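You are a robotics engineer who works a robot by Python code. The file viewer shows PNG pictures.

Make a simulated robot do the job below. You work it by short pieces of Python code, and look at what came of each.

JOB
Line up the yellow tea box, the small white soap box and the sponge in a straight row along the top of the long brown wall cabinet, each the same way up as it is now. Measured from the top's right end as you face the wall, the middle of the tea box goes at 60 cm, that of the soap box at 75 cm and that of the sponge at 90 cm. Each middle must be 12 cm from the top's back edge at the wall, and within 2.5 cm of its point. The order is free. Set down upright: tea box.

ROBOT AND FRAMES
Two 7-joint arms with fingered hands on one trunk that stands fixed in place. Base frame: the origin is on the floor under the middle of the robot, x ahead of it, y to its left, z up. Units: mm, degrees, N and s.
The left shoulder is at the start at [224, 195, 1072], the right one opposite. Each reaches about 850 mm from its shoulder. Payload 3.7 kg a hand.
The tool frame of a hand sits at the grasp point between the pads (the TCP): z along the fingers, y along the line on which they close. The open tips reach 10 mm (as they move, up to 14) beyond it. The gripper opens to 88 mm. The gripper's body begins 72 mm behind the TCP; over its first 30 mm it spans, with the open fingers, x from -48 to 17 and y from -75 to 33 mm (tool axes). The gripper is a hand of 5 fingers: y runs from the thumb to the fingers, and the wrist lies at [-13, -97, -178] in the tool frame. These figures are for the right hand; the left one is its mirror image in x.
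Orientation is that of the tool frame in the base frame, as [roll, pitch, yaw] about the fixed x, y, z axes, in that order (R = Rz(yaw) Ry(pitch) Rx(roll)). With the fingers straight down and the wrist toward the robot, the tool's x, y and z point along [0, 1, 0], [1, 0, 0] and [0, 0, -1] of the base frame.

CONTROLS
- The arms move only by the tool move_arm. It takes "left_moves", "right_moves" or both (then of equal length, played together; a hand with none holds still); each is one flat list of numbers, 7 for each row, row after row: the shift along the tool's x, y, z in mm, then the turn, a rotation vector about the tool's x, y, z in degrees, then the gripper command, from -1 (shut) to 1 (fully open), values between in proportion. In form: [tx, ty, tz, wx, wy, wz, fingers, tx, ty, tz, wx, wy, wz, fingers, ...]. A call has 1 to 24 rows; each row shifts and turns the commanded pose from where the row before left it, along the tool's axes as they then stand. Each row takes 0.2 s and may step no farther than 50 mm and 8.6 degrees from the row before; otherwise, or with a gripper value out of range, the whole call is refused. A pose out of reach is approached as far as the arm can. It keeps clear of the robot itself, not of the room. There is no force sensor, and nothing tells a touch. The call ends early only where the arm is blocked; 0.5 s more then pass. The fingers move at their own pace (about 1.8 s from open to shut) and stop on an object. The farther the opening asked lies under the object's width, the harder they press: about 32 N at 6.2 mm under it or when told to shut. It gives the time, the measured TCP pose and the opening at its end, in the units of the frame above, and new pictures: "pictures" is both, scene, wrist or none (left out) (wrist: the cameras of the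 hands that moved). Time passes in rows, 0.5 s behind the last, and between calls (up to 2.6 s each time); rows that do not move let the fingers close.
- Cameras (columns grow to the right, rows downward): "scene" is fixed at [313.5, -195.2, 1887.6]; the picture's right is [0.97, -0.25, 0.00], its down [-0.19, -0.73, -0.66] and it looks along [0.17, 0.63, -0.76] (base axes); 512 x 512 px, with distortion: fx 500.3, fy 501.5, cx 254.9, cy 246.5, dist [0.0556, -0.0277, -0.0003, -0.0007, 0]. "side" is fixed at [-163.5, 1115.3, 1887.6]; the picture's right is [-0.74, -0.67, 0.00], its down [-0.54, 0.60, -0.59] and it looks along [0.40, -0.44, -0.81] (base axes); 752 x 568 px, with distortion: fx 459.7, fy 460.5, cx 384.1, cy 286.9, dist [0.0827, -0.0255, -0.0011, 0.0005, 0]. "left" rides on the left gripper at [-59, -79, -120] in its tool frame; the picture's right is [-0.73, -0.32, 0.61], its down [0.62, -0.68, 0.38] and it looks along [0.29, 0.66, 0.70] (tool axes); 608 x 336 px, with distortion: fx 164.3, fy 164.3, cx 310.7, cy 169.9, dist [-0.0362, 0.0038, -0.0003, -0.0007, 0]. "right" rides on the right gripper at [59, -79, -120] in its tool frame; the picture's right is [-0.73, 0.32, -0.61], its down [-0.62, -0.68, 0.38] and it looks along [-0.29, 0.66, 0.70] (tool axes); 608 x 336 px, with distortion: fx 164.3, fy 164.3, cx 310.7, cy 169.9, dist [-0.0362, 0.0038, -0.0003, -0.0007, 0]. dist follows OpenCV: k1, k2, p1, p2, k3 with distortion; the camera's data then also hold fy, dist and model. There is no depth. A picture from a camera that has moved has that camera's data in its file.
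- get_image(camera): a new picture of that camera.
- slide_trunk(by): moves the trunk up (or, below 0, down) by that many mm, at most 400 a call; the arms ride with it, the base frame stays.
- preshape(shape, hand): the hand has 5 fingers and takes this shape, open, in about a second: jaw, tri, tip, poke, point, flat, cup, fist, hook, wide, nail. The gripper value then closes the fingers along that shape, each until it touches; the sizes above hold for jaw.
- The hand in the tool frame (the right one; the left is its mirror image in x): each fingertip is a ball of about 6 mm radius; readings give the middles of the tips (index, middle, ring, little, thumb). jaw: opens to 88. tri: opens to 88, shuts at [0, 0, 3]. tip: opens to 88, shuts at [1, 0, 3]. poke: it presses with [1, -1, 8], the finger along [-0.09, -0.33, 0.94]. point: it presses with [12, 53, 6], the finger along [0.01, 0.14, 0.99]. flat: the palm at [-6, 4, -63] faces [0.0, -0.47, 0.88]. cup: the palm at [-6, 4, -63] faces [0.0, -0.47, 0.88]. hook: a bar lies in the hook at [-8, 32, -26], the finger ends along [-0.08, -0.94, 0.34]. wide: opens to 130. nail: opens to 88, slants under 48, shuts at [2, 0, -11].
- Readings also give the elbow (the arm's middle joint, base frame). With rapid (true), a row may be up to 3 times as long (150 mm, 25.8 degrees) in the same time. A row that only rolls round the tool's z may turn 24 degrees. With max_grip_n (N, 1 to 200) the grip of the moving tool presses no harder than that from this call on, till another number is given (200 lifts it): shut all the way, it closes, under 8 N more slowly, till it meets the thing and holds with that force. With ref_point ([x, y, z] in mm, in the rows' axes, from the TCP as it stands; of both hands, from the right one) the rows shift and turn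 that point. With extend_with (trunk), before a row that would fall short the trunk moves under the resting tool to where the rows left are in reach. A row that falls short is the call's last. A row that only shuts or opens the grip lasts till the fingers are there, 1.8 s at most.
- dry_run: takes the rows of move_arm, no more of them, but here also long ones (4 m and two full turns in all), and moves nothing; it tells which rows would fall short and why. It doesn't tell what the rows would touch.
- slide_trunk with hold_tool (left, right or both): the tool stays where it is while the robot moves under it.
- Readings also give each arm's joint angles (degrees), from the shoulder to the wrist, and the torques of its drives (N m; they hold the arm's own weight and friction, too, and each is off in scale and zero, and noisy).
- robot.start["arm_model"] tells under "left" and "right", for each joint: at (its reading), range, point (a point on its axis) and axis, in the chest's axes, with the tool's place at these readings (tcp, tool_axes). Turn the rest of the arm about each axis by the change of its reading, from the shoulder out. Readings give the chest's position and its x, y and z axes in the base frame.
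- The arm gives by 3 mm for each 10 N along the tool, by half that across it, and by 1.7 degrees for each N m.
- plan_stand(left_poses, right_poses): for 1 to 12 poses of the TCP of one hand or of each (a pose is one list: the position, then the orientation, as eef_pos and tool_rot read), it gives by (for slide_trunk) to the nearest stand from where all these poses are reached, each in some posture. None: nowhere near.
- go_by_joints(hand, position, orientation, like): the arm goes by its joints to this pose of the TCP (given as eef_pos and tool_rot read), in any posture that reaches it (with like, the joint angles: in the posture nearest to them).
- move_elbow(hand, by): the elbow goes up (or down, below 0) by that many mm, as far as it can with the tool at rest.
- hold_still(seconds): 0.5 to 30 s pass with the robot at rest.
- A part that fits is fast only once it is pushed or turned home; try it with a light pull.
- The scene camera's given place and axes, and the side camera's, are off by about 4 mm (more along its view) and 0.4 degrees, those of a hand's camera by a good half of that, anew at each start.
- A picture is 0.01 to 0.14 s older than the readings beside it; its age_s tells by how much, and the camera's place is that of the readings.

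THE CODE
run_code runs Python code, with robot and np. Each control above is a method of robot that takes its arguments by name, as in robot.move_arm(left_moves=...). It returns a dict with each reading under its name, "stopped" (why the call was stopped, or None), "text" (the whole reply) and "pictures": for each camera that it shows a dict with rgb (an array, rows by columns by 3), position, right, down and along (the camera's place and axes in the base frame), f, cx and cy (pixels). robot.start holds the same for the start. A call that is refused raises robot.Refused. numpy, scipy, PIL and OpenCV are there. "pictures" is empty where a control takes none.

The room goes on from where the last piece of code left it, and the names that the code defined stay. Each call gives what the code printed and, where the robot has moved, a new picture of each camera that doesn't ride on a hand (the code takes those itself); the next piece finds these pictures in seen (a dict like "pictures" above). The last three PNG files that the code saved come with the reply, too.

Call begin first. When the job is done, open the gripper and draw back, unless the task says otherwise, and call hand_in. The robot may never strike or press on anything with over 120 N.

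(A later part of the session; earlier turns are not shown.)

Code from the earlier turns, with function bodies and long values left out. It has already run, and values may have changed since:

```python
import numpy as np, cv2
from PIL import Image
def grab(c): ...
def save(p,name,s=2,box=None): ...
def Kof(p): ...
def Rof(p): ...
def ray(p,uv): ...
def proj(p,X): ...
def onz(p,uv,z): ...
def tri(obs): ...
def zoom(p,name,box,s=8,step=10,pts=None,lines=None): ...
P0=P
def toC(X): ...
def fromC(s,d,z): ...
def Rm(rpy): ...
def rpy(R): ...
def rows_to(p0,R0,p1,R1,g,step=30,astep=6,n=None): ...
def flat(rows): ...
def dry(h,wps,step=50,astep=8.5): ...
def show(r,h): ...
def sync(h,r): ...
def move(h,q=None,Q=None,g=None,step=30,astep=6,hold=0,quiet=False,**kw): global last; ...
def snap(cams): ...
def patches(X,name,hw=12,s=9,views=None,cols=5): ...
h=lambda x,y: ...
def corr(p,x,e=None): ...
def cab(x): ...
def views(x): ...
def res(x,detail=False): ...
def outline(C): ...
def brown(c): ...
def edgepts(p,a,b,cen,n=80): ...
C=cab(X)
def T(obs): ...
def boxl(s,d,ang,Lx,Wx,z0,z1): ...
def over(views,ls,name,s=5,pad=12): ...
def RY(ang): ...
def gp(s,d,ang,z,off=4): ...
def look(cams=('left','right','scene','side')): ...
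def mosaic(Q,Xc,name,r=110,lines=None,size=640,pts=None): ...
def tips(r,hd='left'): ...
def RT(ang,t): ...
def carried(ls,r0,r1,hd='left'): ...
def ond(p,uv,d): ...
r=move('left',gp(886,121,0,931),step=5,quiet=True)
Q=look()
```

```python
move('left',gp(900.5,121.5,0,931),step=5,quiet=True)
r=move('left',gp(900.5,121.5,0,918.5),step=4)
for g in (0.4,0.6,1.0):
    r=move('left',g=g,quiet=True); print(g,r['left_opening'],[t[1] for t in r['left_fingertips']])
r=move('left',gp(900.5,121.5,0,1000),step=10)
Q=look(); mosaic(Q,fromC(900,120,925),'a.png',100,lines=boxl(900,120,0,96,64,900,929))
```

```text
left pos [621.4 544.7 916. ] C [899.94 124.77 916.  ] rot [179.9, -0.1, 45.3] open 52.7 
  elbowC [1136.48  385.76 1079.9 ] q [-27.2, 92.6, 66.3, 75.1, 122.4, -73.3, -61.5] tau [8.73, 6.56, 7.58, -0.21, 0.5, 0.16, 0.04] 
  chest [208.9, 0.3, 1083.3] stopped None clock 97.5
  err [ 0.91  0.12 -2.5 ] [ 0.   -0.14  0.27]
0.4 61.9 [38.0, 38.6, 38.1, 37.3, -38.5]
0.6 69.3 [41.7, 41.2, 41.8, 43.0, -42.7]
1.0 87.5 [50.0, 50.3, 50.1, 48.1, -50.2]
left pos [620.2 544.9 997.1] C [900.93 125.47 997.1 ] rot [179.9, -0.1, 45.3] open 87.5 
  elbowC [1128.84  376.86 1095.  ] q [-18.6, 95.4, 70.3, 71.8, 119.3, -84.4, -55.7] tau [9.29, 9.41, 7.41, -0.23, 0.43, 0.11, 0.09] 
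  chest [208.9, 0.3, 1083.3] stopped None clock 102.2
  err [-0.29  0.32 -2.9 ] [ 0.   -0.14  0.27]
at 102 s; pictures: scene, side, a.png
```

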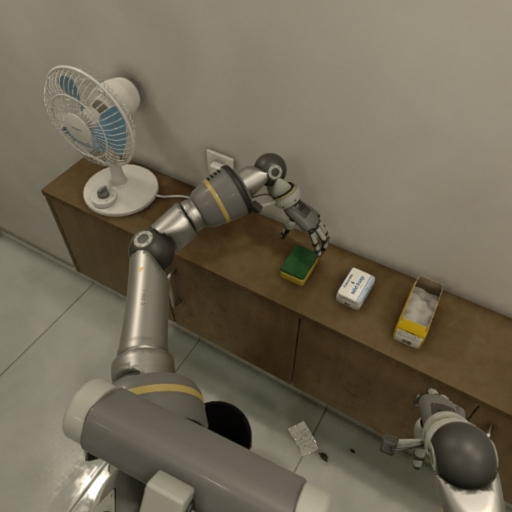

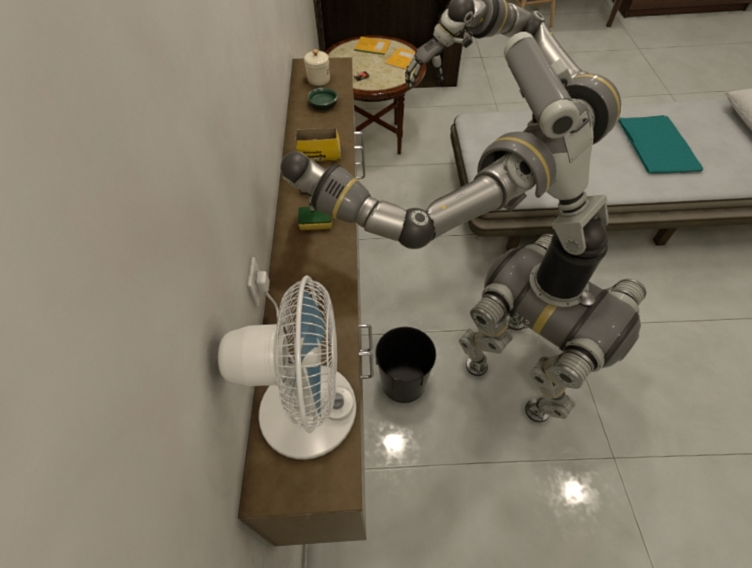

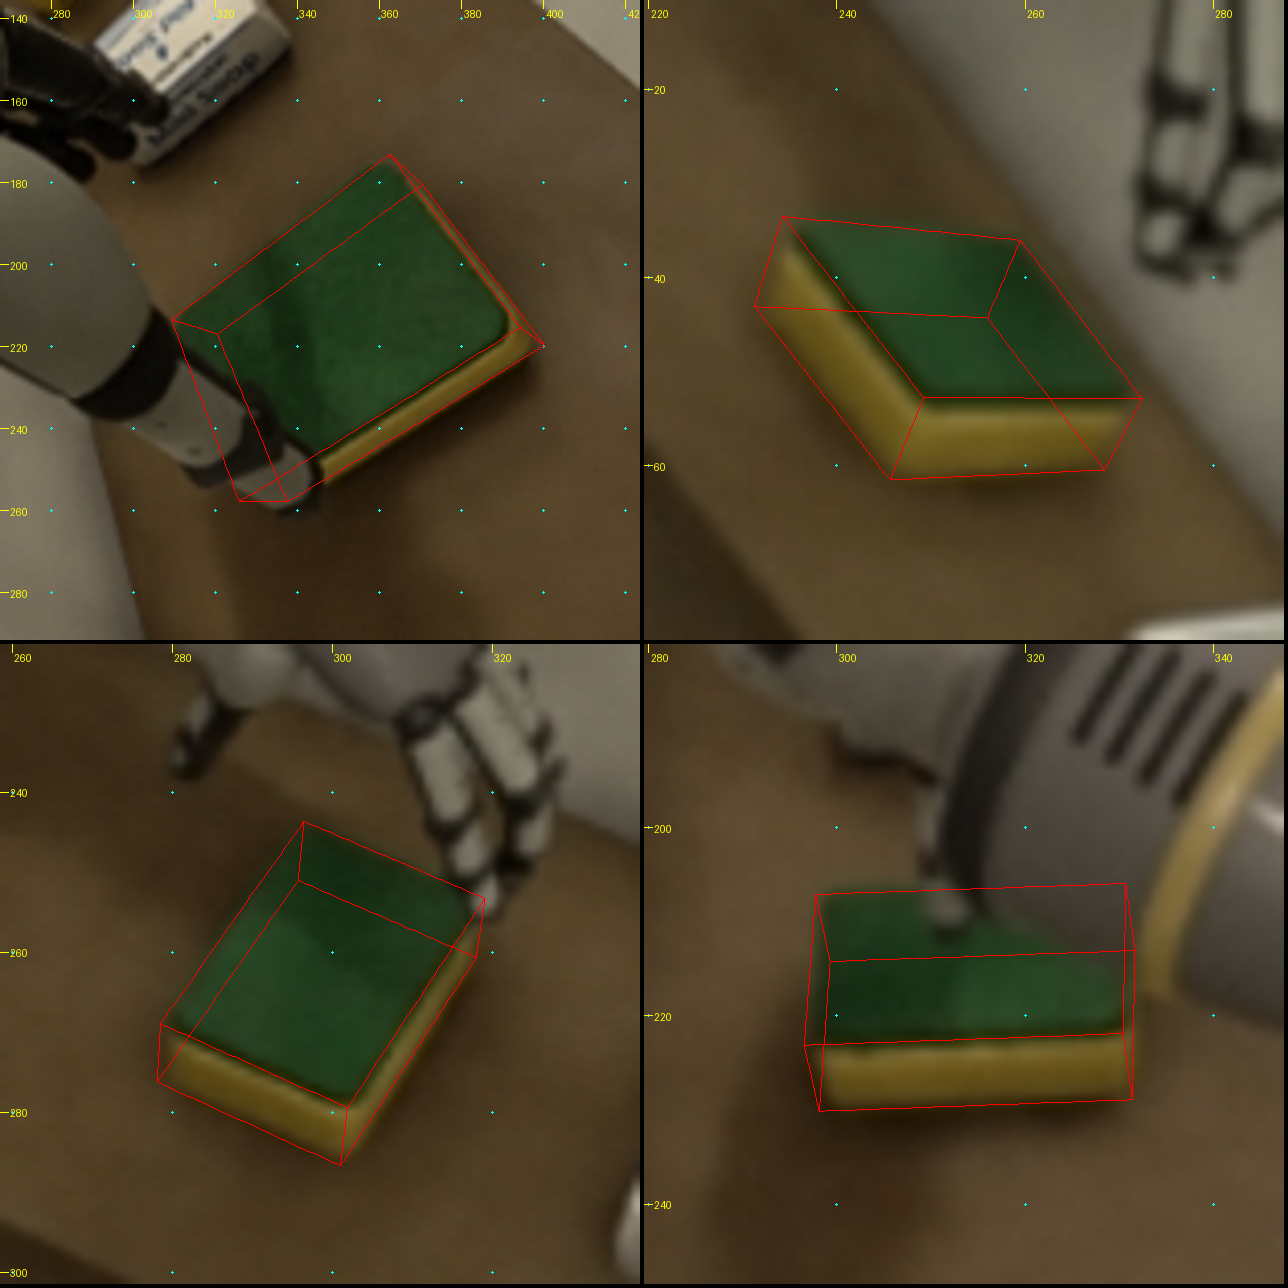

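```python
move('left',fromC(920,170,1060),step=20,quiet=True)
r=move('left',fromC(960,350,1070),Rm([180,0,70]),step=25)
last=robot.hold_still(seconds=2)
Q=look()
ls=boxl(600,120,0,140,60,900,953)+boxl(750,120,0,91,58,900,933)+boxl(900,120,0,96,64,900,929)+[(C['BR'],C['BL']),(C['BR'],C['FR']),(C['FR'],C['FL'])]
zoom(Q['scene'],'a.png',(255,220,470,370),6,20,lines=ls)
zoom(Q['side'],'b.png',(260,40,380,245),5,20,lines=ls)
im=np.concatenate([P0['side']['rgb'][30:560,200:460],Q['side']['rgb'][30:560,200:460]],1)
Image.fromarray(im.astype(np.uint8)).resize((1040,1060),Image.BICUBIC).save('c.png')
```

```text
left pos [ 422.4  428.2 1068.5] C [ 958.41  347.82 1068.5 ] rot [180.0, 0.0, 70.0] open 87.5 
  elbowC [1206.04  475.17  998.1 ] q [-4.8, 67.6, 97.1, 125.6, 109.2, -105.2, 1.2] tau [0.92, 10.05, 4.67, -1.29, 0.05, 0.36, 0.05] 
  chest [210.3, -0.8, 1081.4] stopped None clock 106.2
  err [ 2.66  0.42 -1.5 ] [0. 0. 0.]
at 108 s; pictures: scene, side, a.png, b.png, c.png
```

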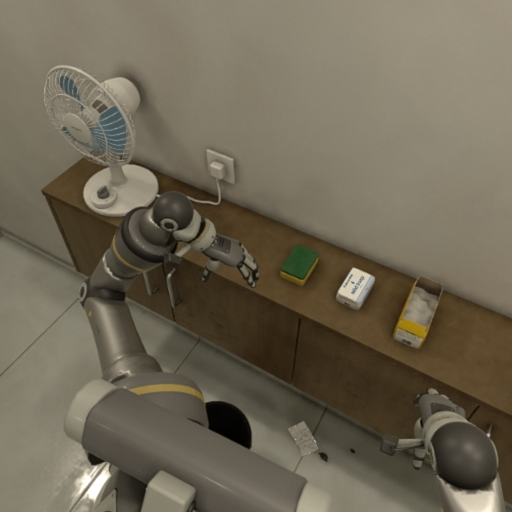

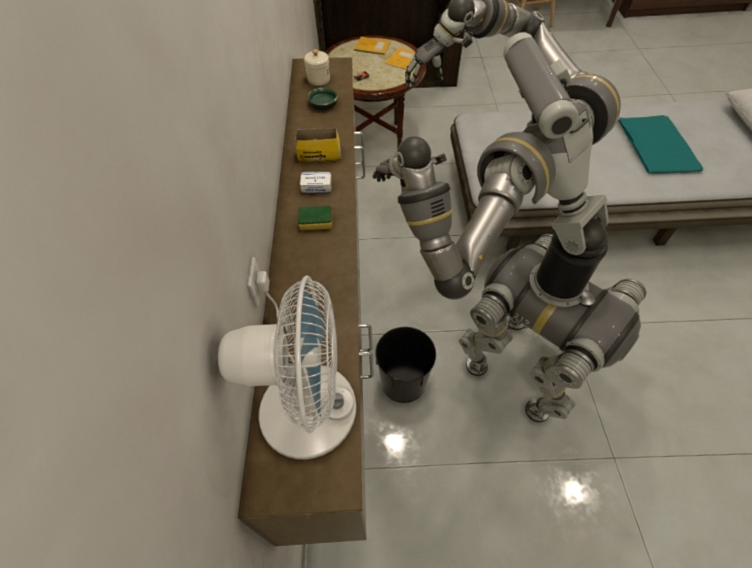

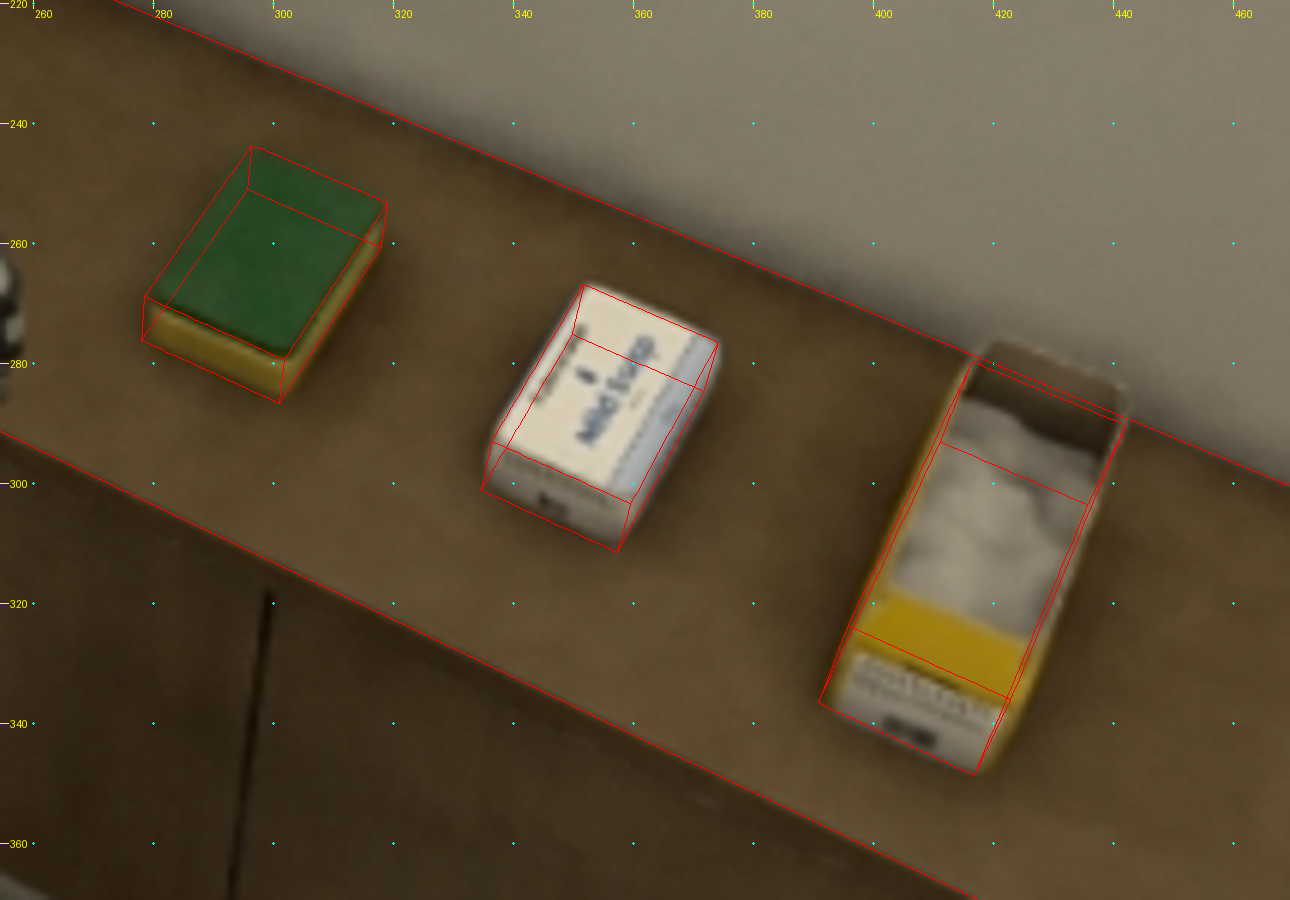

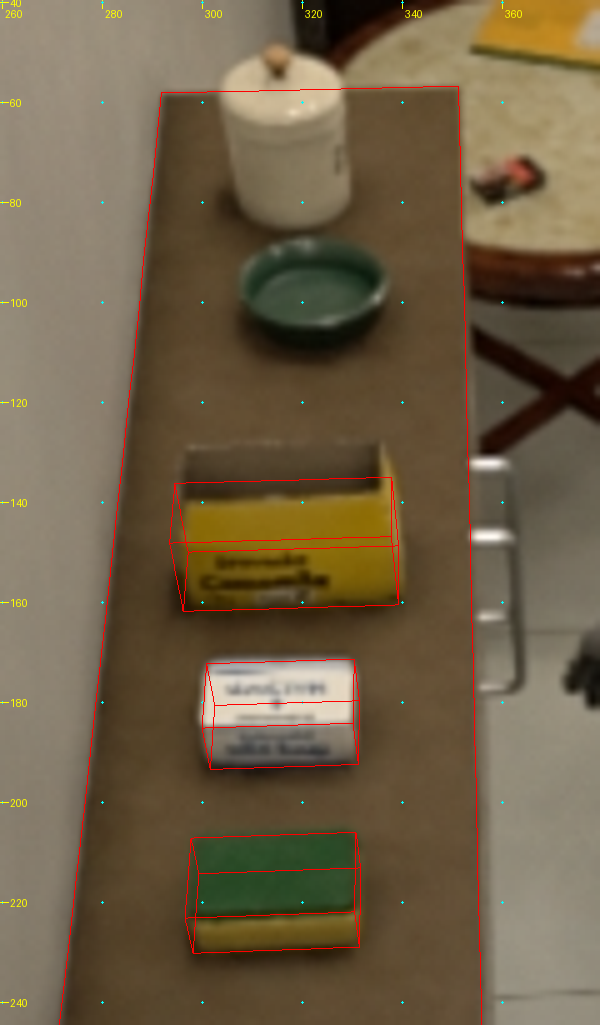

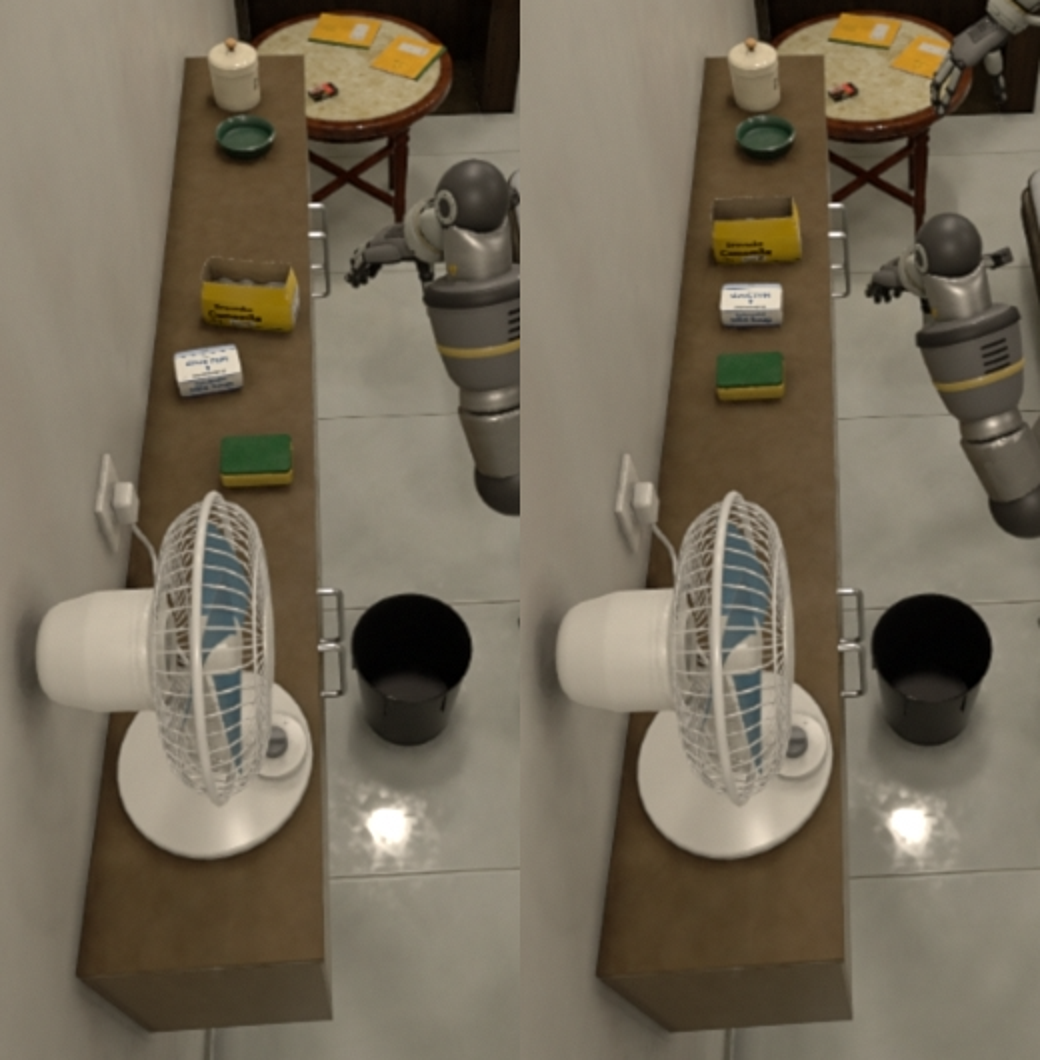

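Request:
hand_in()

```text
Handed in.
```

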